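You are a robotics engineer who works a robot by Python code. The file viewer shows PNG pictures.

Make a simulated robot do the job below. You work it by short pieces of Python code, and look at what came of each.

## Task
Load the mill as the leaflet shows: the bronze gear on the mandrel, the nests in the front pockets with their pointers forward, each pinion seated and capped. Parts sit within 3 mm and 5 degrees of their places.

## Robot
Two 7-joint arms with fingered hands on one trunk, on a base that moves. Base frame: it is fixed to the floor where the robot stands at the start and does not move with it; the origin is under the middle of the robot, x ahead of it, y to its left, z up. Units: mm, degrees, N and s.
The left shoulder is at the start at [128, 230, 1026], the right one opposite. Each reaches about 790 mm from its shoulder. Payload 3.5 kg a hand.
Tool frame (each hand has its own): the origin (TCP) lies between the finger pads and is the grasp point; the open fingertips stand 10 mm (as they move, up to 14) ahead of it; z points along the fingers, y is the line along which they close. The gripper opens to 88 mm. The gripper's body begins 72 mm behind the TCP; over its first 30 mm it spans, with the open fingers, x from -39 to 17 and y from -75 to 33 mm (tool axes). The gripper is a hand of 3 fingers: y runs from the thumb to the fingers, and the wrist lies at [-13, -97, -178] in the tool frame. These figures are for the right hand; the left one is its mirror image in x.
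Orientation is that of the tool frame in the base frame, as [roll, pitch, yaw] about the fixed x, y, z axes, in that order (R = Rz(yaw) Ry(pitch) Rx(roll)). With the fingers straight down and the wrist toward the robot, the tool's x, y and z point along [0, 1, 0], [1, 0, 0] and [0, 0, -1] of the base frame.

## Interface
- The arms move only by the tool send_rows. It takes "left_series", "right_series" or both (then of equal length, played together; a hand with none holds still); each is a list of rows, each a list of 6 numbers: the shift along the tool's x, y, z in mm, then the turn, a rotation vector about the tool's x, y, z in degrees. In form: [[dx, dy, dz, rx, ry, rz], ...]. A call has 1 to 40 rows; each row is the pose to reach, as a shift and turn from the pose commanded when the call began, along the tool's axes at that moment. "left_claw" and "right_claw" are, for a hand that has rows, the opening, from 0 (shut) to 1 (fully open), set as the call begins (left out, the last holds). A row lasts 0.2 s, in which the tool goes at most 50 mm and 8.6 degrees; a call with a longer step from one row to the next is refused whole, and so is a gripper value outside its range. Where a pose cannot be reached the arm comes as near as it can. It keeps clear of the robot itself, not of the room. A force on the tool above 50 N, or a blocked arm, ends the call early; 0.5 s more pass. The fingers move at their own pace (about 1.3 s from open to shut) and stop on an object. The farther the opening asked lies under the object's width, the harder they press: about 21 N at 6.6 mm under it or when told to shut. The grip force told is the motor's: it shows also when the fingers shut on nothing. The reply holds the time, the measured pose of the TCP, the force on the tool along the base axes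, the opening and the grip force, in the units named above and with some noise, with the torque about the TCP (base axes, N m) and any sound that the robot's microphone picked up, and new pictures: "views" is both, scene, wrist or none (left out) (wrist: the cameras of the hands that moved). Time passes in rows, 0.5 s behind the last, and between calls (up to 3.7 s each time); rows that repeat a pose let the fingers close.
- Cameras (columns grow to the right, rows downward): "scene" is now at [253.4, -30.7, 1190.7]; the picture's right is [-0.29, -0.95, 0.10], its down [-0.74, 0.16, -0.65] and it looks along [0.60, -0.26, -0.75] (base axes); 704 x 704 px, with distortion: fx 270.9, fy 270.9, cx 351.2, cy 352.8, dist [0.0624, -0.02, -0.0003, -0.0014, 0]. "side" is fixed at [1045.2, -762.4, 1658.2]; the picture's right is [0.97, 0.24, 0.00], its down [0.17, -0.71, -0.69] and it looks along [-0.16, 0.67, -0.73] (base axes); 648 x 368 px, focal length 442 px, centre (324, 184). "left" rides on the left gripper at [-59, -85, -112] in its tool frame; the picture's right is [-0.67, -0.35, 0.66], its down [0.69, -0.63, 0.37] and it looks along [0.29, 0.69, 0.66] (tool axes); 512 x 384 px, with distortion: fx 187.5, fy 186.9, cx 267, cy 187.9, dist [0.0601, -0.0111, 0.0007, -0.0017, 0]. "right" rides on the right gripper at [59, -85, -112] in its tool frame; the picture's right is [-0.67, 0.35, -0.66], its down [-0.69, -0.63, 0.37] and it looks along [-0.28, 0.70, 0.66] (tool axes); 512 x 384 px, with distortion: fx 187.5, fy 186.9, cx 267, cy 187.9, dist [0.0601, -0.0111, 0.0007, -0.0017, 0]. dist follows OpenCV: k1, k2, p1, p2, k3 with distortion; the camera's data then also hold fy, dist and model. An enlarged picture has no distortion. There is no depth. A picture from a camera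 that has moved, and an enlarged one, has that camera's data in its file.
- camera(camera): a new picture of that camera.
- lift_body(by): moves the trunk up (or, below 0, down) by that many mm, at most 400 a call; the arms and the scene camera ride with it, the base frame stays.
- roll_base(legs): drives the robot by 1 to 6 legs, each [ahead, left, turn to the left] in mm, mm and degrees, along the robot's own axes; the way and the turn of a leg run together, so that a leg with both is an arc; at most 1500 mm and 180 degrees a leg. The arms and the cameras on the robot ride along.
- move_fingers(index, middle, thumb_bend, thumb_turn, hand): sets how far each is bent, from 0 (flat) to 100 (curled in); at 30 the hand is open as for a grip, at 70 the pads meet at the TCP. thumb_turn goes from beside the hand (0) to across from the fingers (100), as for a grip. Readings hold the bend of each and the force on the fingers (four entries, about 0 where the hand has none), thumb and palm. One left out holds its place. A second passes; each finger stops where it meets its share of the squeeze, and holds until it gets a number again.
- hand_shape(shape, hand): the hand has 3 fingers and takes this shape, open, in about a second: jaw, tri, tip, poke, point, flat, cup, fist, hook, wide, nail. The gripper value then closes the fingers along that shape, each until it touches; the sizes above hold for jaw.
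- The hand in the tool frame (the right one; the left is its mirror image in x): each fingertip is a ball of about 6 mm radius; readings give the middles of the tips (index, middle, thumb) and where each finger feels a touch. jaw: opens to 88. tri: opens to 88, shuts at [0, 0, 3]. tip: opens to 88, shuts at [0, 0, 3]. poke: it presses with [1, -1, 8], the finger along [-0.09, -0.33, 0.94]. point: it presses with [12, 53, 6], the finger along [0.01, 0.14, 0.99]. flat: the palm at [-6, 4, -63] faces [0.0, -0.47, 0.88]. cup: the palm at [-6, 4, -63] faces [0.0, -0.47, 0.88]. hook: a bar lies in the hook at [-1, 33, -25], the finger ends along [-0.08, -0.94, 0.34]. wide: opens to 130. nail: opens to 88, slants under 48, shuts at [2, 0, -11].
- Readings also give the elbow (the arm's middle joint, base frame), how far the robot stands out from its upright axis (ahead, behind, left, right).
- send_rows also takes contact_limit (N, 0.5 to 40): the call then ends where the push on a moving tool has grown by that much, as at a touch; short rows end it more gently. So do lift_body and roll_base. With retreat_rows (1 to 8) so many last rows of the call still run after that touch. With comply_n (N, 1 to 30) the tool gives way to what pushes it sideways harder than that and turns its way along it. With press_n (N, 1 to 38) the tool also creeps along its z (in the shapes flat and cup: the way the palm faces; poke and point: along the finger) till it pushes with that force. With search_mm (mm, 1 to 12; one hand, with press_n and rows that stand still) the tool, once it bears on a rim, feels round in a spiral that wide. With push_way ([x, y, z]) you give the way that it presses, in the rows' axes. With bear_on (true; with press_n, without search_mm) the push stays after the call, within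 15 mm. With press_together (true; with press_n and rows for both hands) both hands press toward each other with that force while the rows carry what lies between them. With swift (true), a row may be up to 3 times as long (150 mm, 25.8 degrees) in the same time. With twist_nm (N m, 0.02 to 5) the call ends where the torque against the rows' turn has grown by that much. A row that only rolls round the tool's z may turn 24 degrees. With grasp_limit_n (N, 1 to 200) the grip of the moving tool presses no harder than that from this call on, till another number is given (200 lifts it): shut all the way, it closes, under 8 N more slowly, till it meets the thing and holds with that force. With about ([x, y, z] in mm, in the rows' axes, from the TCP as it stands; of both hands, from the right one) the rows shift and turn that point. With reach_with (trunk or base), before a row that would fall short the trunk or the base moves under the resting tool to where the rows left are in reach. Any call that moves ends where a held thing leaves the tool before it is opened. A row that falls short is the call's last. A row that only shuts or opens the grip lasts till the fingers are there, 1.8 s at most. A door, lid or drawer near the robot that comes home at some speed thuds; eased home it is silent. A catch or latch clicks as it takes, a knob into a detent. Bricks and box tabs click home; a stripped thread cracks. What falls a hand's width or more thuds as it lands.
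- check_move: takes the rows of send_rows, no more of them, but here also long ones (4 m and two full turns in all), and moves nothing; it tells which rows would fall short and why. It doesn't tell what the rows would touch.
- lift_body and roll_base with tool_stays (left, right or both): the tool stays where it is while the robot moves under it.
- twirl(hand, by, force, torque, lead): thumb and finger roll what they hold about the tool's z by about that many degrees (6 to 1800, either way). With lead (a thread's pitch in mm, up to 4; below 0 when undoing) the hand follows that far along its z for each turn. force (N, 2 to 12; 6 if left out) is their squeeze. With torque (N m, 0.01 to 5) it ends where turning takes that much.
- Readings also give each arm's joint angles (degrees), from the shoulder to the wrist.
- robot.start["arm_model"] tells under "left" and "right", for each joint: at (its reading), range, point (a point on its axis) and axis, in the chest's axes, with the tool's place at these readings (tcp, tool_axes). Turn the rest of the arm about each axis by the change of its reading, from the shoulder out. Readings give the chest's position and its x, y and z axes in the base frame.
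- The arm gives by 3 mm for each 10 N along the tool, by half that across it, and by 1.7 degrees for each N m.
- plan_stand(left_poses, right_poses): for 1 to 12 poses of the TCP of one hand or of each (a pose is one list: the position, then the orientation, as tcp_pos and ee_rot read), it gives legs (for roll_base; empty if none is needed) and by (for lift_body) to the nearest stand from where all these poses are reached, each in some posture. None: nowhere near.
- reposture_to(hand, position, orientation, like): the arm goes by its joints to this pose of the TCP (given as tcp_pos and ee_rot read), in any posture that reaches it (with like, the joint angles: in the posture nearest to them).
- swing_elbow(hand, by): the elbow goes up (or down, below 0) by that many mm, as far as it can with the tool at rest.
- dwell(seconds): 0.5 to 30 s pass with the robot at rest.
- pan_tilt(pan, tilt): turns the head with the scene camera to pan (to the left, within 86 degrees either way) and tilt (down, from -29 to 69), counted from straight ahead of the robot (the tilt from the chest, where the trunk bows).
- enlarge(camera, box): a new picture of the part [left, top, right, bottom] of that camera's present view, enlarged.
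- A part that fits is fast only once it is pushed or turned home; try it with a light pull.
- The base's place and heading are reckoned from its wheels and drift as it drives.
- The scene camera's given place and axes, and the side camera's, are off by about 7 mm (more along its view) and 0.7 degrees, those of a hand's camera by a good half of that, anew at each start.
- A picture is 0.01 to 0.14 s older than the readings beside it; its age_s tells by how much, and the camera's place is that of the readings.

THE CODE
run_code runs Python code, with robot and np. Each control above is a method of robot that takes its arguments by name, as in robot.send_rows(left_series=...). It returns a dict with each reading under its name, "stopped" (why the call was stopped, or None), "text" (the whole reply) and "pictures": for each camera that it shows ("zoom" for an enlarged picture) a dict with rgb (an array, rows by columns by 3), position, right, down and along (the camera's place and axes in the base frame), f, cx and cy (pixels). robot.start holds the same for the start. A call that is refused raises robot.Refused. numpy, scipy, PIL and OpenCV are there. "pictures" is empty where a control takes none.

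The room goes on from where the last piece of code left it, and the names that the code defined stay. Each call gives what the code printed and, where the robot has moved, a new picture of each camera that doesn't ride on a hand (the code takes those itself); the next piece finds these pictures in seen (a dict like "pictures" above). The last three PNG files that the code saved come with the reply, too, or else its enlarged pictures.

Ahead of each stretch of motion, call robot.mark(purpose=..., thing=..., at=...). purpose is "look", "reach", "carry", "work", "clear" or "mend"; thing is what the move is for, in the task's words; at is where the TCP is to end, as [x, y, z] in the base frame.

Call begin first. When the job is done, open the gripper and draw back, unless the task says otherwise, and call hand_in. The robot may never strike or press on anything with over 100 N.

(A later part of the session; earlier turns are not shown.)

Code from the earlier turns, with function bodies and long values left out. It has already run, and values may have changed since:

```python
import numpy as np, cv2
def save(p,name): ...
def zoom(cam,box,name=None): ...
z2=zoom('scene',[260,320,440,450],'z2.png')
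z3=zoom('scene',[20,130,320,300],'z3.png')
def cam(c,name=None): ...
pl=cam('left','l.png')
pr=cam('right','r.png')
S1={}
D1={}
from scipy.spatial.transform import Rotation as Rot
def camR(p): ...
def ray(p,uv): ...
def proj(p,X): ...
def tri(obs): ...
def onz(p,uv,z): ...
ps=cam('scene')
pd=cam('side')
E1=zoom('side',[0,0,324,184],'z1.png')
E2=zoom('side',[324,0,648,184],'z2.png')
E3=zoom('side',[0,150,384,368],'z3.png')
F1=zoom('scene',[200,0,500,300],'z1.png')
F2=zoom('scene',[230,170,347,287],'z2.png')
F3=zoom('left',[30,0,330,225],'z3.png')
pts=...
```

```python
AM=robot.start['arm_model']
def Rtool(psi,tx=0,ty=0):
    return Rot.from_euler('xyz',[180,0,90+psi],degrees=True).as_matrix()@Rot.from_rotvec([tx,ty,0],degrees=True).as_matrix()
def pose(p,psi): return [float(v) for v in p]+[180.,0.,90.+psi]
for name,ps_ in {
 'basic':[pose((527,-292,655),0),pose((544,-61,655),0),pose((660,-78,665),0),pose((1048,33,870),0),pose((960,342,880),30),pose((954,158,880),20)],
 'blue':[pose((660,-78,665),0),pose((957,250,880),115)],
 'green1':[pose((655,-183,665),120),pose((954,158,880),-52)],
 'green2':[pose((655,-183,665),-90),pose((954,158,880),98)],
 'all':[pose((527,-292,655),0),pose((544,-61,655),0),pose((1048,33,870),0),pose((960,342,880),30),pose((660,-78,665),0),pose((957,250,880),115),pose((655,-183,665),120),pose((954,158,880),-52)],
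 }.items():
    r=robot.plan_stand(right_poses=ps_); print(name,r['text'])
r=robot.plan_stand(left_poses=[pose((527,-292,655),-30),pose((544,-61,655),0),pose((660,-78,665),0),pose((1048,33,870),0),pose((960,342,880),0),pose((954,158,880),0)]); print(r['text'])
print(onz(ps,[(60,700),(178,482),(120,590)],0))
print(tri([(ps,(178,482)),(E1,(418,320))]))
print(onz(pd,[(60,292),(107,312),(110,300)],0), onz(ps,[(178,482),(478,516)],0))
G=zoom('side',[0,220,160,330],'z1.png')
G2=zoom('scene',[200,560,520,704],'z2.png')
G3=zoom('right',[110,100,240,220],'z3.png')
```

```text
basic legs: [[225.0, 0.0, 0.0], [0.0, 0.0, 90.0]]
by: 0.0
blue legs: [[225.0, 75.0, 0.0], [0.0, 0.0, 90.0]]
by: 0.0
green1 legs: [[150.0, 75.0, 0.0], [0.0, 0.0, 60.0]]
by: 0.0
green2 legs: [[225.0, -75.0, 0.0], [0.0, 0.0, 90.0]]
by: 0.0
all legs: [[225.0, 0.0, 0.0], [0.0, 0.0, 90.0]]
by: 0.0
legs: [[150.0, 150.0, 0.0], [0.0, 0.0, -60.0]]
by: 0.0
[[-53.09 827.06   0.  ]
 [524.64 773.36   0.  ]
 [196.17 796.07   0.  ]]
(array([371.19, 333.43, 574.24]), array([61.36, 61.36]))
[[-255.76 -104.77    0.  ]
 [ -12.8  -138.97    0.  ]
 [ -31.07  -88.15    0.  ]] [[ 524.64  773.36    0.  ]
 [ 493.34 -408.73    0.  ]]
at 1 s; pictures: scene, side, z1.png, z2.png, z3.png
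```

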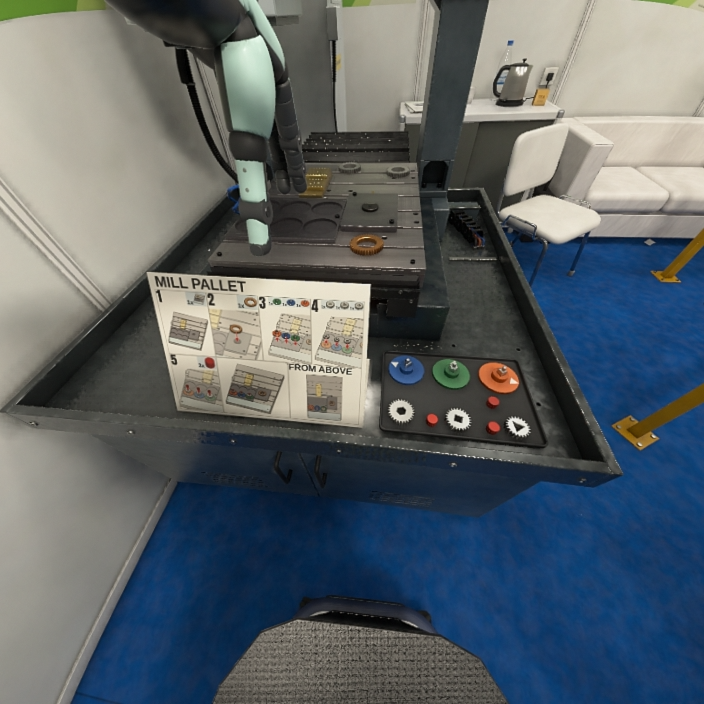

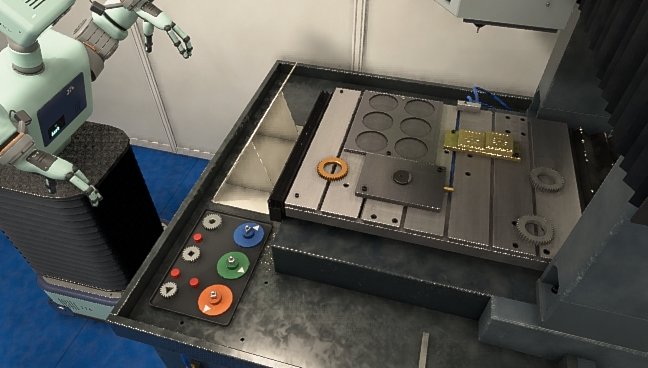

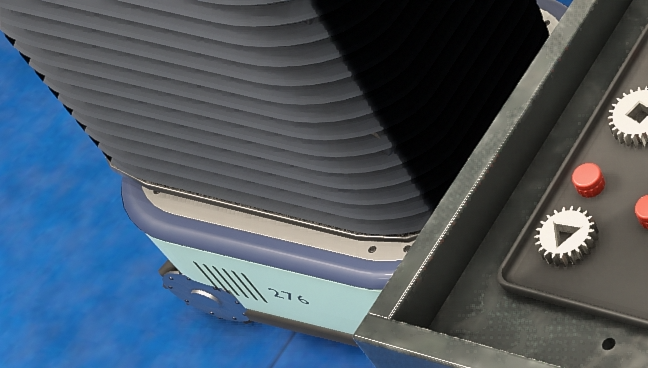

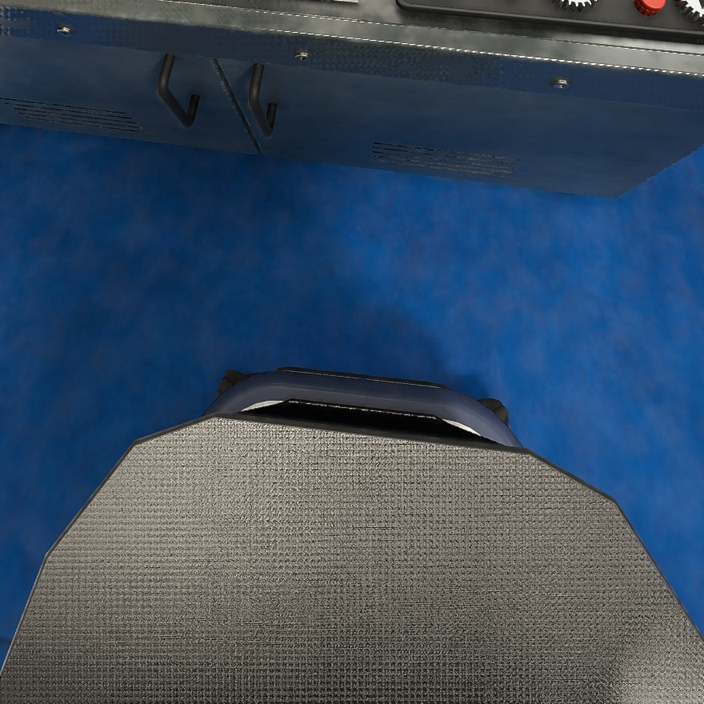

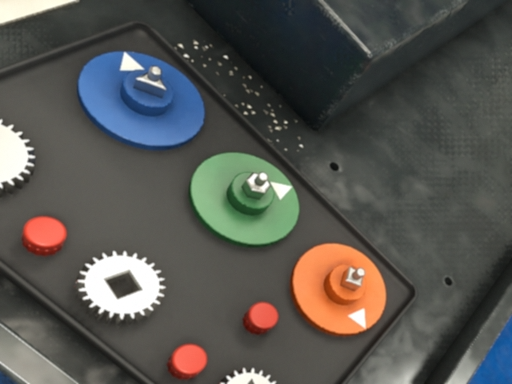

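```python
print(onz(G2,[(280,367),(445,386),(250,378),(215,400),(500,420),(520,445)],260))
print(onz(G2,[(215,415),(135,440),(47,553),(528,450),(615,497),(700,630)],767))
print(onz(G,[(122,190),(135,222),(250,262),(385,285)],260), onz(G,[(205,297)],85))
print(tri([(G2,(258,65)),(pl,(395,283))]))
def rv(a,t):
    K=np.array([[0,-a[2],a[1]],[a[2],0,-a[0]],[-a[1],a[0],0]]); return np.eye(3)+np.sin(t)*K+(1-np.cos(t))*K@K
class Arm:
    def __init__(s,side):
        m=AM[side]; s.at=np.array(m['at']); s.rng=np.array(m['range']); s.P=np.array(m['point']); s.A=np.array(m['axis']); s.A/=np.linalg.norm(s.A,axis=1)[:,None]
        s.tcp=np.array(m['tcp']); U,_,V=np.linalg.svd(np.array(m['tool_axes']).T); s.R=U@V
    def fk(s,q,C):
        R,t=C; Ps=[];As=[]
        for i in range(7):
            Ps.append(R@s.P[i]+t); As.append(R@s.A[i])
            Ri=rv(s.A[i],np.radians(q[i]-s.at[i])); t=t+R@(s.P[i]-Ri@s.P[i]); R=R@Ri
        return R@s.tcp+t,R@s.R,np.array(Ps),np.array(As)
    def ik(s,p,Rt,q0,C,it=60,mid=0.0,marg=3):
        q=np.array(q0,float); lo=s.rng[:,0]+marg; hi=s.rng[:,1]-marg
        for k in range(it):
            x,R,Ps,As=s.fk(q,C)
            e=np.r_[p-x,300*Rot.from_matrix(Rt@R.T).as_rotvec()]
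            if np.linalg.norm(e)<0.2 and k>=(3 if mid else 0): break
            J=np.vstack([np.cross(As,x-Ps).T,300*As.T])
            n=np.linalg.norm(e); ee=e*min(1,60/max(n,1e-9))
            act=np.ones(7,bool)
            for _ in range(3):
                Jp=J*act; Pi=Jp.T@np.linalg.inv(Jp@Jp.T+25*np.eye(6)); dq=Pi@ee
                if mid and k<3:
                    u=(q-(lo+hi)/2)/((hi-lo)/2); dq=dq+(np.eye(7)-Pi@Jp)@(-mid*u**5*act)
                qn=q+np.degrees(dq); bad=((qn<lo)|(qn>hi))&act
                if not bad.any(): break
                act&=~bad
            q=np.clip(qn,lo,hi)
        return q,np.linalg.norm(e)
AR=Arm('right');AL=Arm('left')
def chest(bx,by,h,bow=19.1,lift=0):
    Rz=Rot.from_euler('z',h,degrees=True).as_matrix(); Ry=Rot.from_euler('y',bow,degrees=True).as_matrix()
    return Rz@Ry, np.array([bx,by,lift])+Rz@(np.array([0,0,800.5])+Ry@np.array([0,0,220.7]))
C0=chest(0,0,0); print(C0[1]); print(AR.fk(AR.at,C0)[:3])
```

```text
[[ 237.55   92.74  260.  ]
 [ 237.14  -93.25  260.  ]
 [ 225.37  125.31  260.  ]
 [ 203.93  161.14  260.  ]
 [ 214.5  -151.55  260.  ]
 [ 196.77 -170.9   260.  ]]
[[ 227.65   76.18  767.  ]
 [ 215.45  113.72  767.  ]
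 [ 176.02  143.25  767.  ]
 [ 228.44  -77.2   767.  ]
 [ 216.19 -115.34  767.  ]
 [ 179.82 -142.84  767.  ]]
[[-174.32 -174.08  260.  ]
 [-134.43 -204.8   260.  ]
 [  14.   -217.31  260.  ]
 [ 165.83 -207.41  260.  ]] [-138.14 -200.82   85.  ]
(array([445.98, 104.83, 635.77]), array([0.97, 0.97]))
[  72.22    0.   1009.05]
(array([ 429.16, -310.8 , 1016.99]), array([[-0.,  1.,  0.],
       [ 1.,  0., -0.],
       [-0.,  0., -1.]]), array([[ 106.27, -172.1 ,  997.68],
       [ 115.5 , -238.8 ,  996.82],
       [ 125.43, -327.  , 1013.9 ],
       [ 170.1 , -526.7 , 1071.99],
       [ 232.79, -473.9 , 1121.92],
       [ 331.8 , -323.3 , 1194.52],
       [ 365.  , -323.3 , 1150.75]]))
at 1 s; pictures: none, as the robot has not moved
```

```python
from scipy.spatial import cKDTree
def quad(a,b,c,d,st=12):
    a,b,c,d=map(lambda v:np.array(v,float),(a,b,c,d))
    n=int(np.linalg.norm(b-a)/st)+2;m=int(np.linalg.norm(d-a)/st)+2
    u,v=np.meshgrid(np.linspace(0,1,n),np.linspace(0,1,m));u=u.reshape(-1,1);v=v.reshape(-1,1)
    return a*(1-u)*(1-v)+b*u*(1-v)+c*u*v+d*(1-u)*v
print('table corners',onz(F1,[(528,617),(20,600)],850), onz(E3,[(482,97),(455,85)],850))
print('tri',tri([(F1,(528,617)),(E3,(483,97))]))
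print('flap',onz(E3,[(360,85),(455,98)],642),onz(pr,[(115,97),(15,125)],642))
print('bed', tri([(ps,(448,306)),(E3,(461,162))]))
OBS=np.vstack([quad((505,20,644),(530,430,644),(667,426,908),(642,14,912)),
  quad((770,-95,852),(785,400,852),(1400,380,852),(1400,-115,852)),
  quad((730,-95,830),(745,400,830),(745,400,740),(730,-95,740)),
  quad((730,-95,830),(1400,-115,830),(1400,-115,740),(730,-95,740)),
  quad((770,-170,735),(1400,-190,735),(1400,-100,735),(770,-95,735)),
  quad((439,-415,692),(480,754,692),(495,754,692),(454,-415,692)),
  quad((1100,300,1140),(1100,480,1140),(1100,480,1500),(1100,300,1500)),
  np.array([[x,18,z] for x in range(505,720,10) for z in range(644,912,10) if x>505+(z-644)*137/268 and x<720-(z-644)*78/268]),
  ])
KD=cKDTree(OBS)
def body(arm,q,C,sx=1):
    x,R,Ps,As=arm.fk(q,C)
    L=lambda a,b,n:np.linspace(a,b,n)
    T=lambda v:x+R@(np.array(v,float)*[sx,1,1])
    pts=[L(Ps[2],Ps[3],6),L(Ps[3],Ps[5],8),L(Ps[5],T((-10,-55,-120)),4),L(T((-8,-45,-100)),T((-3,10,-70)),3),[T((59,-85,-112))],[T((0,-45,-50)),T((0,45,-35))]]
    rad=np.r_[[55]*6,[48]*8,[45]*4,[28]*3,[25],[16,16]]
    return np.vstack(pts),rad
def clear(arm,q,C,sx=1):
    P,rad=body(arm,q,C,sx); d,_=KD.query(P); return (d-rad).min()
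def selfclear(arm,q,C,sx=1):
    P,rad=body(arm,q,C,sx); c=(P[4:]-C[1])@C[0]
    d=np.linalg.norm(np.maximum(np.abs(c-[10,0,-50])-[110,150,170],0),axis=1)
    return (d-rad[4:]).min()
import time
def sweep(p,C,psi0,q0):
    out={}
    # approach
    q=np.array(q0); x,R,_,_=AR.fk(q,C)
    ps0=np.degrees(np.arctan2(R[1,1],R[0,1]))
    for t in np.linspace(0,1,8)[1:]:
        q,e=AR.ik(x+(np.array(p)-x)*t,Rtool(ps0+(psi0-ps0)*t),q,C,mid=.3)
    for sg in (1,-1):
        qq=q.copy()
        for k in range(0,13):
            psi=psi0+sg*15*k
            qq,e=AR.ik(np.array(p,float),Rtool(psi),qq,C,it=25,mid=.3)
            if e>1: break
            out[psi]=(clear(AR,qq,C),selfclear(AR,qq,C))
    ks=sorted(k for k in out if out[k][0]>15 and out[k][1]>0)
    return (ks[0],ks[-1],len(ks)) if ks else None
t0=time.time()
for st in [(185,100,0),(185,250,0),(170,50,30),(170,150,30),(180,0,45),(180,100,45),(190,0,60),(190,100,60),(230,0,90)]:
    C=chest(*st)
    print(st,{n:sweep(p,C,p0,AR.at) for n,p,p0 in [('blue',(660,-78,665),15),('green',(655,-183,665),0),('orange',(651,-289,665),0),('hex',(544,-61,655),15),('tri',(527,-292,655),0),('pG',(954,158,880),15),('pB',(957,250,880),15),('pO',(960,342,880),30),('man',(1048,33,870),0)]})
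print(time.time()-t0)
```

```text
table corners [[787.4  -97.48 850.  ]
 [798.48 391.51 850.  ]] [[ 792.61 -115.22  850.  ]
 [ 748.06 -102.7   850.  ]]
tri (array([ 793.19, -102.98,  842.41]), array([5.13, 5.13]))
flap [[504.12  26.28 642.  ]
 [681.45  37.67 642.  ]] [[694.62  15.35 642.  ]
 [508.88  18.77 642.  ]]
bed (array([ 772.25, -167.65,  759.6 ]), array([2.16, 2.16]))
(185, 100, 0) {'blue': None, 'green': None, 'orange': (-180, 180, 20), 'hex': None, 'tri': (-105, 135, 14), 'pG': None, 'pB': None, 'pO': None, 'man': None}
(185, 250, 0) {'blue': (15, 90, 6), 'green': (-75, 180, 18), 'orange': (-75, 180, 18), 'hex': (0, 45, 4), 'tri': (-105, 135, 14), 'pG': None, 'pB': None, 'pO': None, 'man': None}
(170, 50, 30) {'blue': (15, 90, 6), 'green': (-60, 180, 17), 'orange': (-60, 180, 17), 'hex': None, 'tri': (30, 135, 8), 'pG': None, 'pB': None, 'pO': None, 'man': None}
(170, 150, 30) {'blue': (15, 90, 6), 'green': (-60, 180, 17), 'orange': (-75, 180, 18), 'hex': None, 'tri': (-105, 135, 14), 'pG': (15, 45, 3), 'pB': None, 'pO': None, 'man': None}
(180, 0, 45) {'blue': None, 'green': None, 'orange': (-60, 180, 17), 'hex': None, 'tri': (30, 135, 8), 'pG': (0, 60, 5), 'pB': None, 'pO': None, 'man': (-15, 30, 4)}
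(180, 100, 45) {'blue': (15, 90, 6), 'green': (-60, 180, 17), 'orange': (-75, 180, 18), 'hex': None, 'tri': (-105, 135, 9), 'pG': (-45, 60, 8), 'pB': (0, 60, 5), 'pO': None, 'man': (-75, 60, 10)}
(190, 0, 60) {'blue': None, 'green': (15, 180, 12), 'orange': (-60, 180, 13), 'hex': None, 'tri': None, 'pG': (-60, 135, 14), 'pB': (-30, 75, 8), 'pO': (30, 60, 3), 'man': (-75, 75, 11)}
(190, 100, 60) {'blue': (45, 90, 4), 'green': (-75, 180, 15), 'orange': (-75, 180, 18), 'hex': None, 'tri': (-90, 135, 8), 'pG': (-90, 120, 11), 'pB': (-60, 135, 10), 'pO': (-60, 120, 13), 'man': (-90, 15, 8)}
(230, 0, 90) {'blue': None, 'green': None, 'orange': (60, 180, 9), 'hex': None, 'tri': None, 'pG': (-45, 120, 3), 'pB': (-45, 120, 4), 'pO': (-75, 120, 7), 'man': (75, 75, 1)}
8.708789110183716
at 1 s; pictures: none, as the robot has not moved
```

```python
# vectorised kinematics for posture sampling
def rvb(a,t):
    K=np.array([[0,-a[2],a[1]],[a[2],0,-a[0]],[-a[1],a[0],0]]); return np.eye(3)+np.sin(t)[:,None,None]*K+(1-np.cos(t))[:,None,None]*(K@K)
def fkb(s,Q,C):
    n=len(Q); R=np.tile(C[0],(n,1,1)); t=np.tile(C[1],(n,1)); Ps=np.zeros((n,7,3));As=np.zeros((n,7,3))
    for i in range(7):
        Ps[:,i]=R@s.P[i]+t; As[:,i]=R@s.A[i]
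        Ri=rvb(s.A[i],np.radians(Q[:,i]-s.at[i])); t=t+np.einsum('nij,nj->ni',R,s.P[i]-Ri@s.P[i]); R=R@Ri
    return R@s.tcp+t,R@s.R,Ps,As
def ikb(s,p,Rt,Q,C,it=40):
    Q=Q.copy(); lo=s.rng[:,0]+4; hi=s.rng[:,1]-4
    for k in range(it):
        x,R,Ps,As=fkb(s,Q,C)
        e=np.c_[p-x,300*Rot.from_matrix(Rt@R.transpose(0,2,1)).as_rotvec()]
        n=np.linalg.norm(e,axis=1); ee=e*np.minimum(1,150/np.maximum(n,1e-9))[:,None]
        J=np.concatenate([np.cross(As,x[:,None]-Ps),300*As],axis=2).transpose(0,2,1)
        dq=(J.transpose(0,2,1)@np.linalg.solve(J@J.transpose(0,2,1)+100*np.eye(6),ee[...,None]))[...,0]
        bad=((Q<=lo)&(dq<0))|((Q>=hi)&(dq>0)); J=J*(~bad)[:,None,:]
        dq=(J.transpose(0,2,1)@np.linalg.solve(J@J.transpose(0,2,1)+100*np.eye(6),ee[...,None]))[...,0]
        Q=np.clip(Q+np.degrees(dq),lo,hi)
    return Q,n
rng=np.random.default_rng(0)
def feas(arm,sx,p,C,psis,N=24):
    Q=rng.uniform(arm.rng[:,0]*.8,arm.rng[:,1]*.8,(len(psis)*N,7)); Q[:,5]=-np.abs(Q[:,5]); Q[:,3]=80
    Rt=np.repeat(np.array([Rtool(s) for s in psis]),N,0)
    Q,e=ikb(arm,np.array(p,float),Rt,Q,C)
    out={}
    for i,s in enumerate(psis):
        L=[q for q,ee in zip(Q[i*N:(i+1)*N],e[i*N:(i+1)*N]) if ee<1 and q[5]<0]
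        L=[(q,clear(arm,q,C,sx)) for q in L if selfclear(arm,q,C,sx)>0]
        out[s]=L
    return out
TG=[('blue',(660,-78,665)),('green',(655,-183,665)),('orange',(651,-289,665)),('hex',(544,-61,655)),('tri',(527,-292,655)),('pG',(954,158,880)),('pB',(957,250,880)),('pO',(960,342,880)),('man',(1048,33,870))]
psis=list(range(-135,181,15))
def show(arm,sx,st):
    C=chest(*st); print(st,'shoulder',arm.fk(arm.at,C)[2][1].round())
    for n,p in TG:
        o=feas(arm,sx,p,C,psis)
        print('%7s'%n,''.join('   .' if not o[s] else '%4d'%(round(9*np.mean([c>10 for q,c in o[s]]))) for s in psis))
print('       ',''.join('%4d'%s for s in psis))
t0=time.time()
for st in [(190,100,60),(180,150,45),(185,100,45,35),(170,200,30,35),(185,300,0,45)]: show(AR,1,st)
for st in [(185,50,-50),(185,-50,-45,35)]: show(AL,-1,st)
print(time.time()-t0)
```

```text
-135-120-105 -90 -75 -60 -45 -30 -15   0  15  30  45  60  75  90 105 120 135 150 165 180
(190, 100, 60) shoulder [455.  81. 997.]
   blue    0   0   0   0   0   0   0   0   .   6   7   8   8   7   4   9   9   0   0   0   0   0
  green    0   0   0   0   7   7   6   7   8   5   7   8   9   7   9   9   9   9   9   9   7   7
 orange    6   7   6   6   6   6   6   7   7   6   8   9   9   9   9   9   9   9   9   9   9   5
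    hex    0   .   .   .   .   .   .   .   .   9   .   9   .   9   9   9   9   9   9   9   8   6
    tri    4   6   5   6   7   8   9   9   9   9   9   9   9   9   9   9   9   9   9   9   0   0
     pG    .   9   8   6   4   3   3   4   5   3   4   5   5   7   7   5   7   6   9   9   .   .
     pB    .   .   9   8   6   7   6   3   5   5   4   4   6   5   7   7   6   8   9   .   .   .
     pO    .   .   .   .   9   7   3   3   5   4   4   4   6   6   6   5   7   9   .   .   .   .
    man    .   .   .   9   8   5   4   5   5   4   4   6   7   7   .   .   .   .   .   .   .   .
(180, 150, 45) shoulder [431.  63. 997.]
   blue    0   0   0   0   0   0   0   0   0   7   7   9   9   7   6   6   7   0   0   0   0   0
  green    0   0   0   0   3   6   7   8   8   7   5   8   6   8   9   9   9   7   8   8   5   7
 orange    4   0   6   5   4   6   8   8   6   6   9   8   9   9   9   9   9   9   9   8   6   3
    hex    0   .   .   .   .   .   .   .   .   .   .   .   9   9   9   9   9   8   7   6   6   6
    tri    0   4   7   7   8   8   7   7   8   8   8   9   9   9   9   9   9   9   9   7   0   0
     pG    .   9   8   7   4   5   4   7   6   4   6   5   7   6   6   4   6   9   .   .   .   .
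     pB    .   .   .   9   7   5   7   4   3   4   6   4   5   6   7   7   7   9   .   .   .   .
     pO    .   .   .   .   .   9   4   8   5   5   4   4   6   3   6   6   9   .   .   .   .   .
    man    .   .   .   .   9   3   5   8   3   4   7   6   7   9   .   .   .   .   .   .   .   .
(185, 100, 45, 35) shoulder [470.  48. 958.]
   blue    0   0   0   .   .   .   .   .   .   .   .   9   8   8   4   5   8   0   0   0   0   0
  green    0   0   0   0   9   9   9   9   8   6   8   8   8   8   7   9   8   8   8   8   5   6
 orange    3   2   4   3   5   6   7   7   8   8   8   8   8   8   9   9   9   9   9   8   7   8
    hex    .   .   .   .   .   .   .   .   .   .   .   .   .   .   9   9   9   9   9   8   6   .
    tri    6   6   8   7   7   7   7   7   9   8   9   9   9   9   9   9   9   9   9   9   0   0
     pG    .   9   3   6   6   5   4   4   2   4   4   6   8   7   7   7   8   9   9   9   9   .
     pB    .   9   9   3   3   4   4   3   6   4   4   5   7   5   7   6   5   5   9   9   .   .
     pO    .   .   .   .   9   4   1   2   3   3   5   4   6   4   3   4   6   5   .   .   .   .
    man    .   .   9   6   3   2   5   3   4   4   5   7   7   6   6   .   .   .   .   .   .   .
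(170, 200, 30, 35) shoulder [432.  76. 958.]
   blue    0   0   0   0   .   .   .   .   .   8   6   7   7   7   8   7   6   0   0   0   0   0
  green    0   0   0   0   3   5   6   8   4   5   4   6   5   7   7   8   8   8   8   7   6   6
 orange    3   4   6   6   4   6   7   5   4   7   6   7   7   9   9   9   9   8   8   9   6   6
    hex    .   .   .   .   .   .   .   .   .   .   .   .   9   9   8   9   6   8   7   6   6   4
    tri    3   5   5   7   7   6   8   7   8   7   8   9   9   9   9   9   9   9   6   5   0   0
     pG    .   9   8   5   4   4   5   1   3   4   6   3   7   6   7   6   1   9   9   .   .   .
     pB    .   .   9   5   4   4   3   2   4   4   4   3   6   3   8   3   4   7   .   .   .   .
     pO    .   .   .   .   9   3   5   2   3   2   2   1   2   2   3   4   8   .   .   .   .   .
    man    .   .   .   .   6   2   1   3   8   7   6   6   6   9   .   .   .   .   .   .   .   .
(185, 300, 0, 45) shoulder [375.  61. 927.]
   blue    0   0   0   0   0   0   0   0   0   6   8   6   6   6   7   6   8   0   0   0   0   0
  green    0   0   0   0   4   4   8   6   7   4   5   8   6   6   7   8   8   8   0   0   7   5
 orange    4   5   3   6   5   4   7   5   6   4   6   8   7   8   9   9   9   9   0   4   5   6
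    hex    0   .   .   .   .   .   .   .   .   .   .   .   9   8   7   8   9   4   8   5   6   3
    tri    6   1   2   6   4   7   6   5   8   8   9   9   9   9   9   9   9   9   7   4   0   0
     pG    .   .   .   5   4   2   1   1   0   3   3   0   3   4   6   4   .   .   .   .   .   .
     pB    .   .   .   .   .   2   0   3   1   1   2   4   2   2   4   8   .   .   .   .   .   .
     pO    .   .   .   .   .   .   .   3   3   2   2   1   2   1   6   .   .   .   .   .   .   .
    man    .   .   .   .   .   .   1   5   1   2   3   3   .   .   .   .   .   .   .   .   .   .
(185, 50, -50) shoulder [ 444.  100. 1026.]
   blue    0   0   0   0   0   0   0   .   0   0   1   3   0   3   7   4   5   0   0   0   0   0
  green    0   0   0   0   1   0   0   0   0   0   1   2   1   3   4   4   0   4   3   3   5   0
 orange    5   3   1   1   2   1   0   1   0   0   0   7   8   9   9   9   9   9   8   4   5   6
    hex    0   0   .   .   .   .   .   .   .   .   9   9   6   .   2   1   2   2   6   3   3   0
    tri    2   1   1   1   0   0   0   0   0   2   5   9   9   9   9   9   9   9   8   5   0   0
     pG    .   9   8   3   6   7   6   6   5   5   4   3   4   4   5   6   6   9   9   9   .   .
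     pB    .   .   .   9   7   7   6   7   6   2   4   2   6   5   4   4   7   5   9   .   .   .
     pO    .   .   .   .   .   8   4   4   6   7   5   6   6   3   5   5   4   8   .   .   .   .
    man    .   .   .   .   9   4   5   5   5   5   4   5   4   4   9   .   .   .   .   .   .   .
(185, -50, -45, 35) shoulder [479. -18. 982.]
   blue    0   0   0   0   .   .   .   .   .   .   .   .   .   .   9   4   3   0   0   0   0   0
  green    0   0   0   0   .   .   .   .   .   .   .   2   3   6   0   3   9   1   4   6   2   0
 orange    3   4   1   3   2   4   1   1   0   0   0   2   6   9   2   5   4   9   3   4   4   4
    hex    .   .   .   .   .   .   .   .   .   .   .   .   .   .   .   .   .   .   9   9   0   .
    tri    1   2   0   .   .   .   .   0   5   0   9   9   9   9   9   9   7   3   7   0   0   0
     pG    .   .   9   3   7   7   6   4   4   2   5   4   6   4   5   4   6   5   9   9   9   .
     pB    .   .   .   .   .   6   6   5   4   4   4   2   4   6   6   5   4   4   7   .   .   .
     pO    .   .   .   .   .   .   .   8   4   6   5   4   5   4   3   4   7   8   .   .   .   .
    man    .   .   .   .   4   6   7   7   5   4   4   6   6   5   7   9   9   .   .   .   .   .
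16.53118085861206
at 1 s; pictures: none, as the robot has not moved
```

```python
r=robot.check_move(right_series=[[200,150,50,0,0,-30],[300,250,50,0,0,-100],[300,250,50,0,0,-170]])
print({k:v for k,v in r.items() if k!='pictures'})
def simpath(way,C,q0,mid=.15,verbose=True):
    q=np.array(q0,float); x,R,_,_=AR.fk(q,C); ps0=np.degrees(np.arctan2(R[1,1],R[0,1])); res=[]
    for name,p,psi in way:
        p=np.array(p,float); n=int(max(np.linalg.norm(p-x)/30,abs(psi-ps0)/8))+1; me=0; mc=1e9; ms=1e9
        for t in np.linspace(0,1,n+1)[1:]:
            q,e=AR.ik(x+(p-x)*t,Rtool(ps0+(psi-ps0)*t),q,C,it=20,mid=mid); me=max(me,e); mc=min(mc,clear(AR,q,C)); ms=min(ms,selfclear(AR,q,C))
        x=p; ps0=psi; res.append((me,mc,ms))
        if verbose and name: print('%8s'%name,'err %.0f clr %.0f self %.0f'%(me,mc,ms),q.round(),AR.fk(q,C)[2][3].round())
    return np.array(res)
def trip(n,a,pa,b,pb):
    via=(720,-70,980); 
    return [('',via,(pa+30)/2),('',(a[0],a[1]-20,a[2]+100),pa),(n,a,pa),('',(a[0],a[1]-20,a[2]+100),pa),('via',via,(pa+pb)/2),('',(b[0],b[1],b[2]+70),pb),(n+'>',b,pb),('',(b[0],b[1],b[2]+70),pb)]
T=dict(TG)
way=[('',(874,33,950),20),('gear',(874,33,860),20),('',(874,33,900),20),('man',(1048,33,875),10),('',(1000,33,950),10)]
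way+=trip('green',T['green'],120,T['pG'],-52)+trip('blue',T['blue'],0,T['pB'],115)+trip('orange',T['orange'],90,T['pO'],19)+trip('hex',T['hex'],70,T['pG'],40)+trip('tri',T['tri'],50,T['pB'],30)
simpath(way,chest(195,110,60),AR.at);
```

```text
{'stopped': None, 'text': 'right hand would fall short: row 2, 3 (row 2: the arm is stretched; short by 10.0 mm and 4.0 degrees; no clear posture reaches the last pose from here; it does with the base 200.0 mm ahead and 0.0 to the left; with reach_with the robot looks for a place from which the rows are in reach)\nright fingertips at the last pose, as now bent (base frame): [[632.0, -8.0, 963.0], [633.0, 6.0, 962.0], [730.0, -21.0, 964.0]]', 'right hand would fall short': 'row 2, 3 (row 2: the arm is stretched; short by 10.0 mm and 4.0 degrees; no clear posture reaches the last pose from here; it does with the base 200.0 mm ahead and 0.0 to the left; with reach_with the robot looks for a place from which the rows are in reach)', 'right fingertips at the last pose, as now bent (base frame)': [[632.0, -8.0, 963.0], [633.0, 6.0, 962.0], [730.0, -21.0, 964.0]]}
    gear err 0 clr 27 self 243 [ -23.   50.   73.  119.   98. -109.   55.] [ 597. -160.  882.]
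     man err 0 clr 18 self 262 [ -7.  75.  57.  72.  85. -93.  42.] [703. -84. 947.]
   green err 0 clr 64 self 155 [ -48.   27.   57.   89.  145. -124.  -81.] [ 439. -212.  908.]
     via err 21 clr 46 self 148 [ -59.   31.  108.  125.  142. -105.   30.] [ 431. -229.  993.]
  green> err 0 clr 47 self 276 [ -38.  109.   49.   88.  115. -120.  155.] [ 727.  -12. 1090.]
    blue err 15 clr -48 self 51 [  36.   -2.  138.  139.   81. -140.   -2.] [491. 149. 702.]
     via err 110 clr -32 self 39 [ -53.   37.  107.  116.  157. -119.   16.] [ 469. -227.  973.]
   blue> err 0 clr 22 self 275 [  45.   83.    3.   50.  148. -124.  -31.] [760.  46. 984.]
  orange err 0 clr 127 self 153 [ -42.   26.   73.   62.  145. -131.  -75.] [ 445. -205.  888.]
     via err 13 clr 76 self 143 [ -57.   35.  106.  118.  154. -111.   12.] [ 451. -229.  991.]
 orange> err 0 clr 47 self 245 [-33. 125.  35.  82. 103. -58.  77.] [ 726.   62. 1128.]
     hex err 0 clr 21 self -34 [-49. -18.  59. 130. 118. -97. -52.] [244. -95. 862.]
     via err 0 clr 36 self 37 [ -57.   35.  106.  117.  155. -111.   12.] [ 452. -229.  992.]
    hex> err 0 clr 36 self 290 [-16.  76.  55.  95. 102. -88.  36.] [ 693. -102.  961.]
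     tri err 0 clr 27 self 28 [ -40.   -4.   92.   82.  133. -121.  -56.] [ 310. -139.  841.]
     via err 0 clr 101 self 56 [ -57.   33.  108.  123.  146. -108.   26.] [ 441. -229.  985.]
    tri> err 0 clr 47 self 289 [-16.  96.  38.  93.  96. -74.  58.] [ 724.  -50. 1039.]
at 1 s; pictures: scene, side
```

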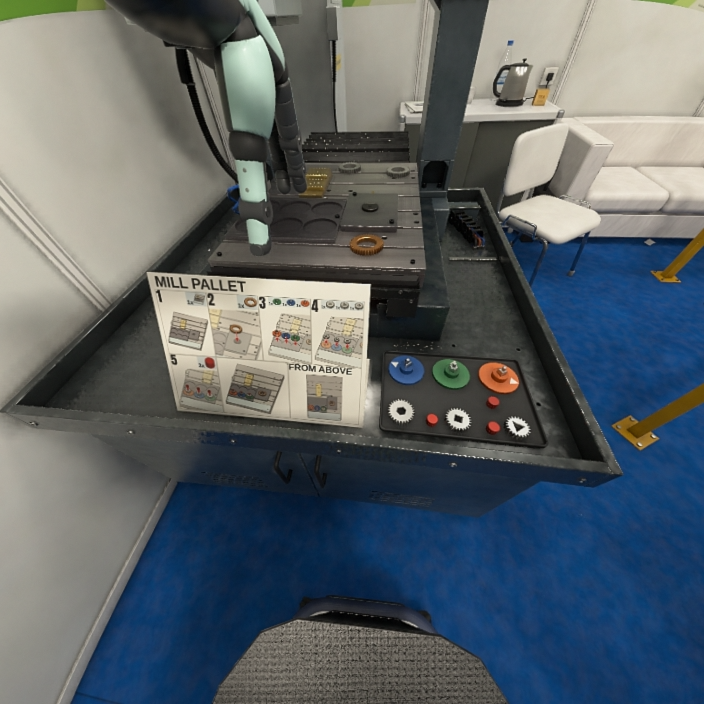

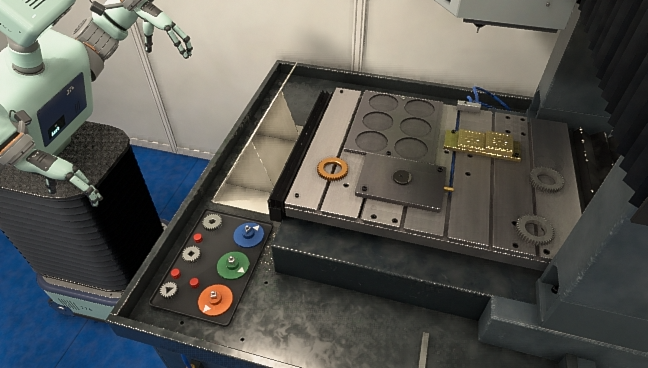

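```python
def zoom_at(c,X,half,name=None):
    p=cam(c); u=proj(p,X); H,W=p['rgb'].shape[:2]
    hw=half; hh=half*H/W
    l=np.clip(u[0]-hw,0,W-2*hw); t=np.clip(u[1]-hh,0,H-2*hh)
    return zoom(c,[int(round(l)),int(round(t)),int(round(l+2*hw)),int(round(t+2*hh))],name)
def mosaic(ims,name,cols=2):
    ims=[i['rgb'] if isinstance(i,dict) else i for i in ims]
    H=max(i.shape[0] for i in ims);W=max(i.shape[1] for i in ims); rows=(len(ims)+cols-1)//cols
    M=np.zeros((rows*H,cols*W,3),np.uint8)
    for k,i in enumerate(ims): M[(k//cols)*H:(k//cols)*H+i.shape[0],(k%cols)*W:(k%cols)*W+i.shape[1]]=i
    save(M,name)
a=zoom_at('scene',(655,-183,675),22,'z1.png')
b=zoom_at('scene',(651,-289,675),22,'z2.png')
c=zoom_at('scene',(660,-78,675),22,'z3.png')
print(a['f'],b['f'])
```

```text
3996.5 3996.5
at 1 s; pictures: z1.png, z2.png, z3.png
```

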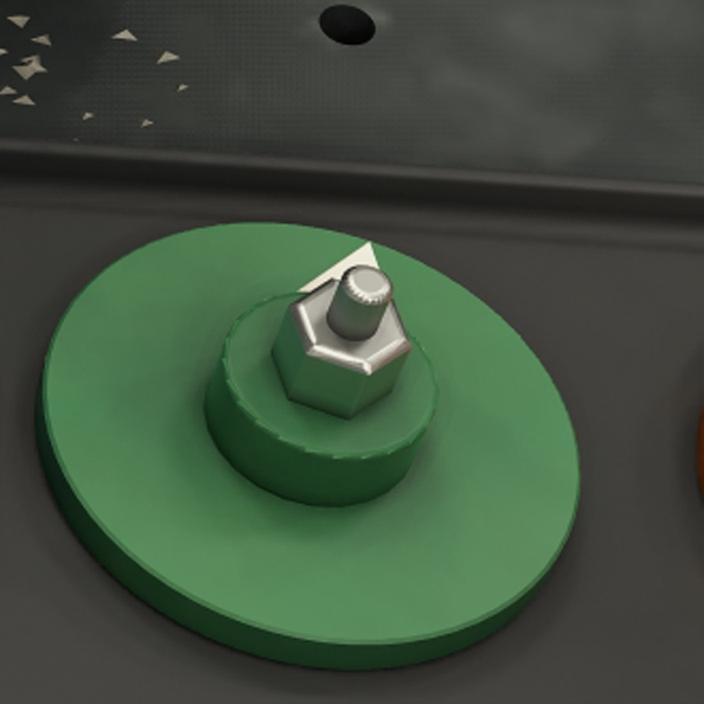

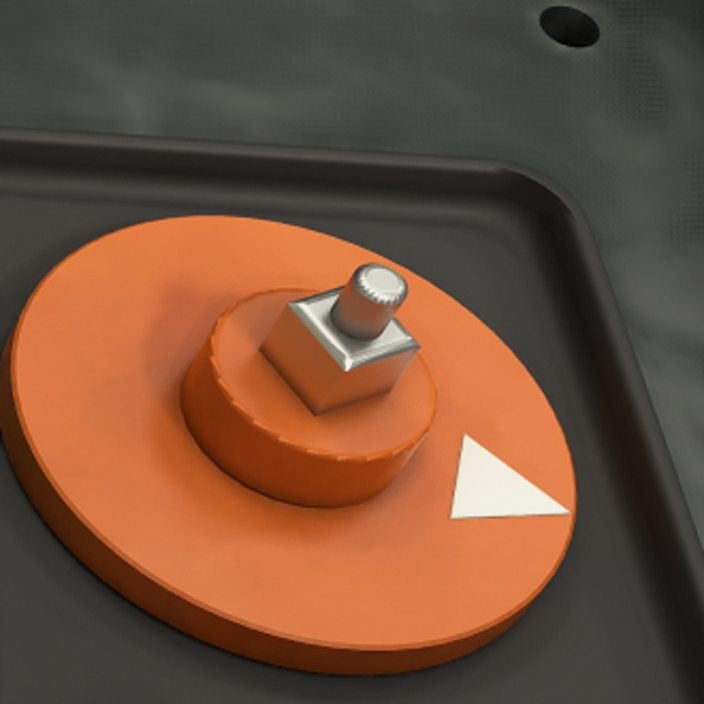

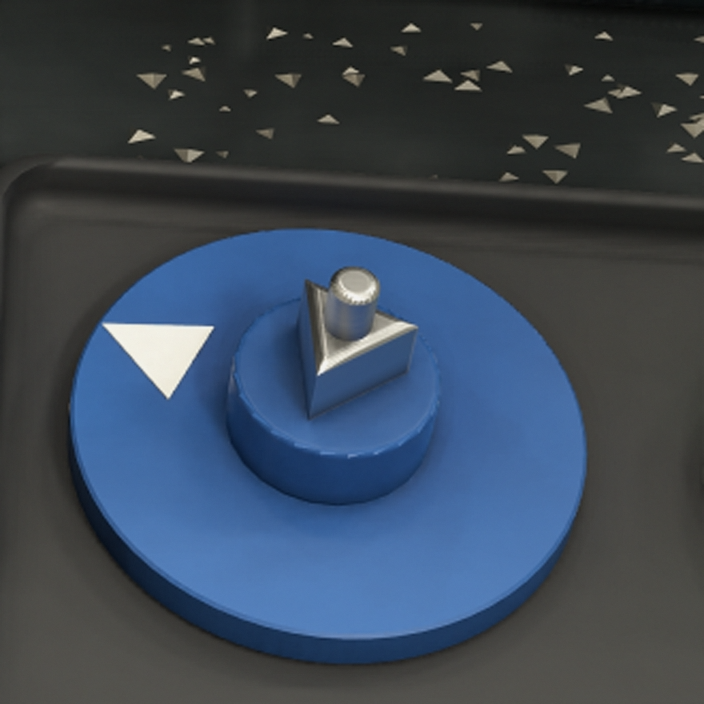

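```python
def circfit(P):
    A=np.c_[2*P[:,:2],np.ones(len(P))]; s=np.linalg.lstsq(A,(P[:,:2]**2).sum(1),rcond=None)[0]
    r=np.sqrt(s[2]+s[0]**2+s[1]**2); return s[:2],r,np.abs(np.linalg.norm(P[:,:2]-s[:2],axis=1)-r).max()
zt=654.7
cd,R_,e=circfit(onz(b,[(210,215),(100,242),(30,305),(300,229),(480,328),(555,425),(575,510),(520,605),(360,648),(150,580),(30,455)],zt));print('disc',cd,R_,e)
def height_for(p,pts,c):
    zs=np.arange(630,900,.1); d=[np.linalg.norm(circfit(onz(p,pts,z))[0]-c) for z in zs]; z=zs[np.argmin(d)]; return z,circfit(onz(p,pts,z))
print('disc bot',height_for(b,[(10,450),(100,572),(250,658),(350,675),(450,660),(520,620)],cd))
print('hub bot',height_for(b,[(183,410),(215,460),(280,498),(330,507),(380,494),(410,462)],cd))
print('hub top',height_for(b,[(211,345),(235,305),(280,290),(232,405),(290,447),(350,458),(410,442),(437,400)],cd))
print('key bot',height_for(b,[(260,349),(315,414),(388,391)],cd))
print('key top',height_for(b,[(289,304),(347,370),(420,346)],cd))
print('stud base',height_for(b,[(331,315),(340,330),(360,339),(378,335)],cd))
print('stud top',height_for(b,[(364,275),(377,267),(395,280),(385,288),(370,284)],cd))
Pp=onz(b,[(570,513),(464,434),(450,519)],zt)[:,:2]-cd; print(Pp,np.linalg.norm(Pp,axis=1),np.degrees(np.arctan2(Pp[:,1],Pp[:,0])))
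K=onz(b,[(260,349),(315,414),(388,391)],zt+13)[:,:2]-cd; print(np.linalg.norm(K,axis=1),np.degrees(np.arctan2(K[:,1],K[:,0])))
for p,disc,ptr,key in [(a,[(260,222),(140,250),(65,320),(400,250),(530,355),(578,470),(520,595),(350,645),(150,575),(50,440)],[(371,241)],[(272,352),(284,391),(347,417),(393,389)]),
   (c,[(300,229),(180,256),(95,335),(450,265),(560,365),(585,465),(520,585),(340,638),(150,580),(75,460)],[(103,324),(214,327),(168,399)],[(309,419),(407,372),(297,330)])]:
    cc,R_,e=circfit(onz(p,disc,zt)); print('disc',cc,R_,e)
    Pp=np.atleast_2d(onz(p,ptr,zt))[:,:2]-cc; print(np.linalg.norm(Pp,axis=1),np.degrees(np.arctan2(Pp[:,1],Pp[:,0])))
    K=onz(p,key,zt+13)[:,:2]-cc; print('key',np.linalg.norm(K,axis=1),np.degrees(np.arctan2(K[:,1],K[:,0])))
a2=zoom_at('scene',(544,-61,655),22);b2=zoom_at('scene',(534,-178,655),22);c2=zoom_at('scene',(525,-275,655),22)
save(a2,'z1.png');save(b2,'z2.png');save(c2,'z3.png')
```

```text
disc [ 651.19 -286.55] 41.90897327202379 0.6100131001192324
disc bot (np.float64(648.2000000000041), (array([ 650.85, -287.04]), np.float64(41.92514542733704), np.float64(0.32982269047922586)))
hub bot (np.float64(657.4000000000062), (array([ 651.02, -286.72]), np.float64(17.264101694141708), np.float64(0.20619155186908245)))
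hub top (np.float64(668.7000000000088), (array([ 651.16, -286.56]), np.float64(16.42026854624318), np.float64(0.4626576047713762)))
key bot (np.float64(669.800000000009), (array([ 651.18, -286.55]), np.float64(9.451430637189793), np.float64(2.2636115204477392e-11)))
key top (np.float64(681.7000000000118), (array([ 651.15, -286.65]), np.float64(9.50519694523697), np.float64(3.027089690021967e-11)))
stud base (np.float64(682.800000000012), (array([ 651.18, -286.58]), np.float64(3.6804438085773303), np.float64(0.012272698185805453)))
stud top (np.float64(693.1000000000143), (array([ 651.56, -286.12]), np.float64(2.1299278117072302), np.float64(0.13041509904398696)))
[[-14.37 -39.13]
 [ -0.07 -27.12]
 [-16.69 -20.42]] [41.68 27.12 26.37] [-110.17  -90.15 -129.26]
[ 9.16  7.59 10.17] [  56.79  161.74 -101.55]
disc [ 655.79 -181.39] 42.0060132035123 0.8373360750751786
[42.41] [-22.29]
key [9.39 8.04 7.87 9.93] [  60.62  112.92 -167.43  -99.68]
disc [660.55 -76.88] 42.18526778395217 1.3969203273758524
[41.16 26.68 25.99] [61.6  41.27 80.39]
key [ 9.4  11.94 11.47] [151.21 -78.84  29.79]
at 1 s; pictures: z1.png, z2.png, z3.png
```

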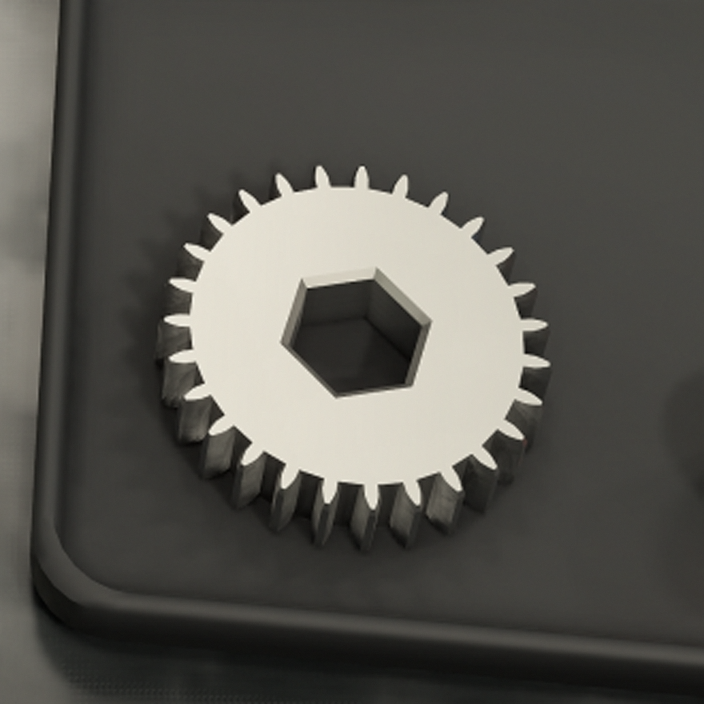

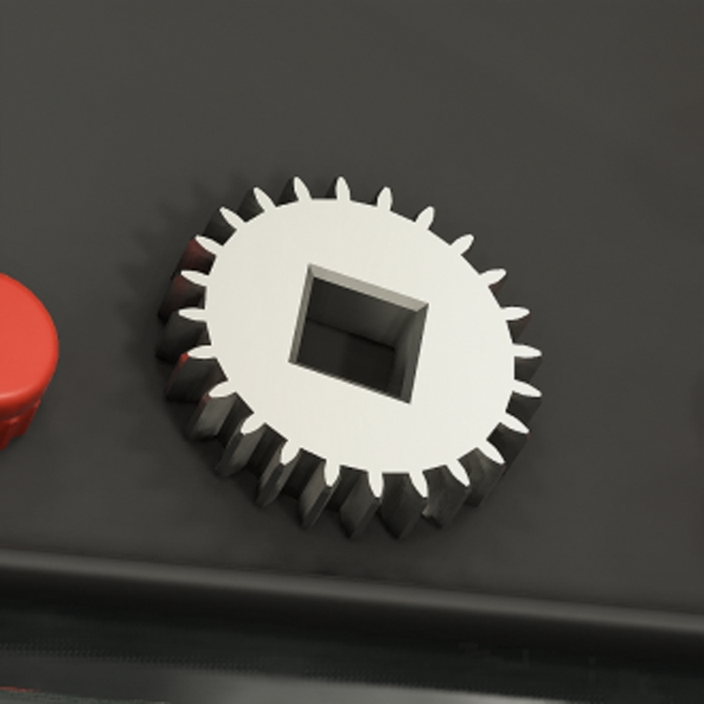

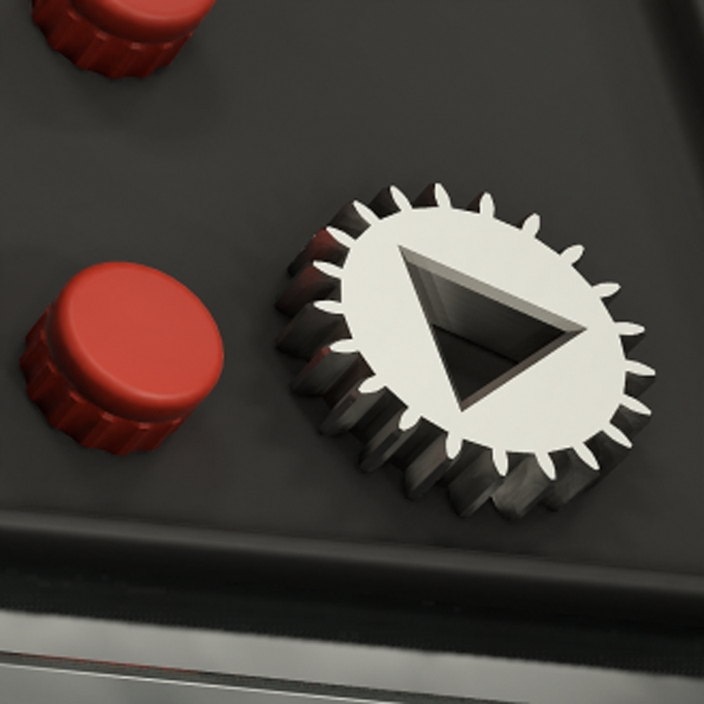

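```python
for n,p,pts,z in [('hex',a2,[(303,271),(376,267),(432,322),(414,386),(337,398),(280,343)],659.3),('sq',b2,[(310,263),(429,304),(410,404),(289,363)],659.3),('tri',c2,[(398,245),(588,328),(461,412)],659.3)]:
    P=onz(p,pts,z)[:,:2]; cc=P.mean(0); P-=cc; print(n,cc,np.linalg.norm(P,axis=1),np.degrees(np.arctan2(P[:,1],P[:,0])))
print(circfit(onz(a2,[(320,166),(164,319),(550,364),(371,505),(483,218),(210,434)],659.3)),circfit(onz(a2,[(340,187),(191,332),(524,344),(350,483)],659.3)))
print(circfit(onz(b2,[(340,177),(178,313),(541,353),(377,495)],659.3)),circfit(onz(b2,[(320,199),(205,300),(513,372),(396,472)],659.3)))
print(circfit(onz(c2,[(436,183),(314,304),(654,372),(502,474)],659.3)),circfit(onz(c2,[(460,208),(340,288),(624,385),(522,452)],659.3)))
print('cap',circfit(onz(c2,[(115,262),(48,325),(223,350),(150,418),(190,290),(80,390)],661)))
print('gear',circfit(onz(S1['c'],[(240,495),(340,438),(442,490),(340,540)],861.7)),circfit(onz(S1['c'],[(278,487),(340,456),(404,487),(340,518)],861.7)))
print('mandrel',circfit(onz(D1['b'],[(378,170),(415,144),(453,173),(415,198)],871)))
print('pocket',circfit(onz(D1['c'],[(162,250),(228,208),(296,255),(232,295)],860)))
IM=[]
def grab(c,X,half,tag):
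    p=zoom_at(c,X,half); p['cam']=c; p['tag']=tag; IM.append(p); return p
for X in [(600,-120,660),(590,-250,660),(960,60,860),(1000,200,860)]: grab('scene',X,58,'pre')
for X in [(600,-100,660),(590,-180,660),(590,-270,660),(900,30,860),(1040,30,860),(1010,190,860),(1010,310,860)]: grab('side',X,54,'pre')
for X in [(600,-70,660),(600,-180,660),(590,-280,660),(950,40,860),(1010,200,860)]: grab('left',X,43,'pre')
for X in [(600,-70,660),(600,-180,660),(590,-280,660),(950,40,860)]: grab('right',X,43,'pre')
z2['cam']='scene';z2['tag']='pre';z3['cam']='scene';z3['tag']='pre'; IM+= [z2,z3]
mosaic(IM[11:20],'z1.png',3)
```

```text
hex [545.5  -60.63] [11.99 11.14 11.17 11.5  11.49 11.54] [  39.17  -16.47  -78.85 -136.63  163.7   103.81]
sq [ 535.41 -177.19] [11.84 11.79 11.74 11.87] [  26.07  -63.6  -153.56  116.86]
tri [ 527.77 -290.61] [14.3  14.43 14.39] [ 33.59 -86.28 153.2 ]
(array([545.55, -60.49]), np.float64(27.789136525298257), np.float64(0.314262060177775)) (array([545.31, -60.59]), np.float64(24.11190774295618), np.float64(0.01345427501063412))
(array([ 535.61, -177.1 ]), np.float64(24.901185525618185), np.float64(0.10247622814553736)) (array([ 535.52, -177.02]), np.float64(21.11338602073469), np.float64(0.007348326501993796))
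(array([ 527.9 , -290.54]), np.float64(21.94459020161996), np.float64(0.013510005115726642)) (array([ 527.94, -290.57]), np.float64(18.276591457119856), np.float64(0.02551263813846205))
cap (array([ 521.82, -242.08]), np.float64(11.806620858004909), np.float64(0.5066245865400205))
gear (array([872.98,  32.25]), np.float64(39.66073597450858), np.float64(0.0967348195296438)) (array([873.56,  32.12]), np.float64(24.43375619190101), np.float64(0.3340175354104282))
mandrel (array([1052.43,   32.99]), np.float64(22.981993507120244), np.float64(0.2375072224526349))
pocket (array([954.9 , 160.34]), np.float64(44.510106622026335), np.float64(0.2844069496140662))
at 1 s; pictures: z1.png
```

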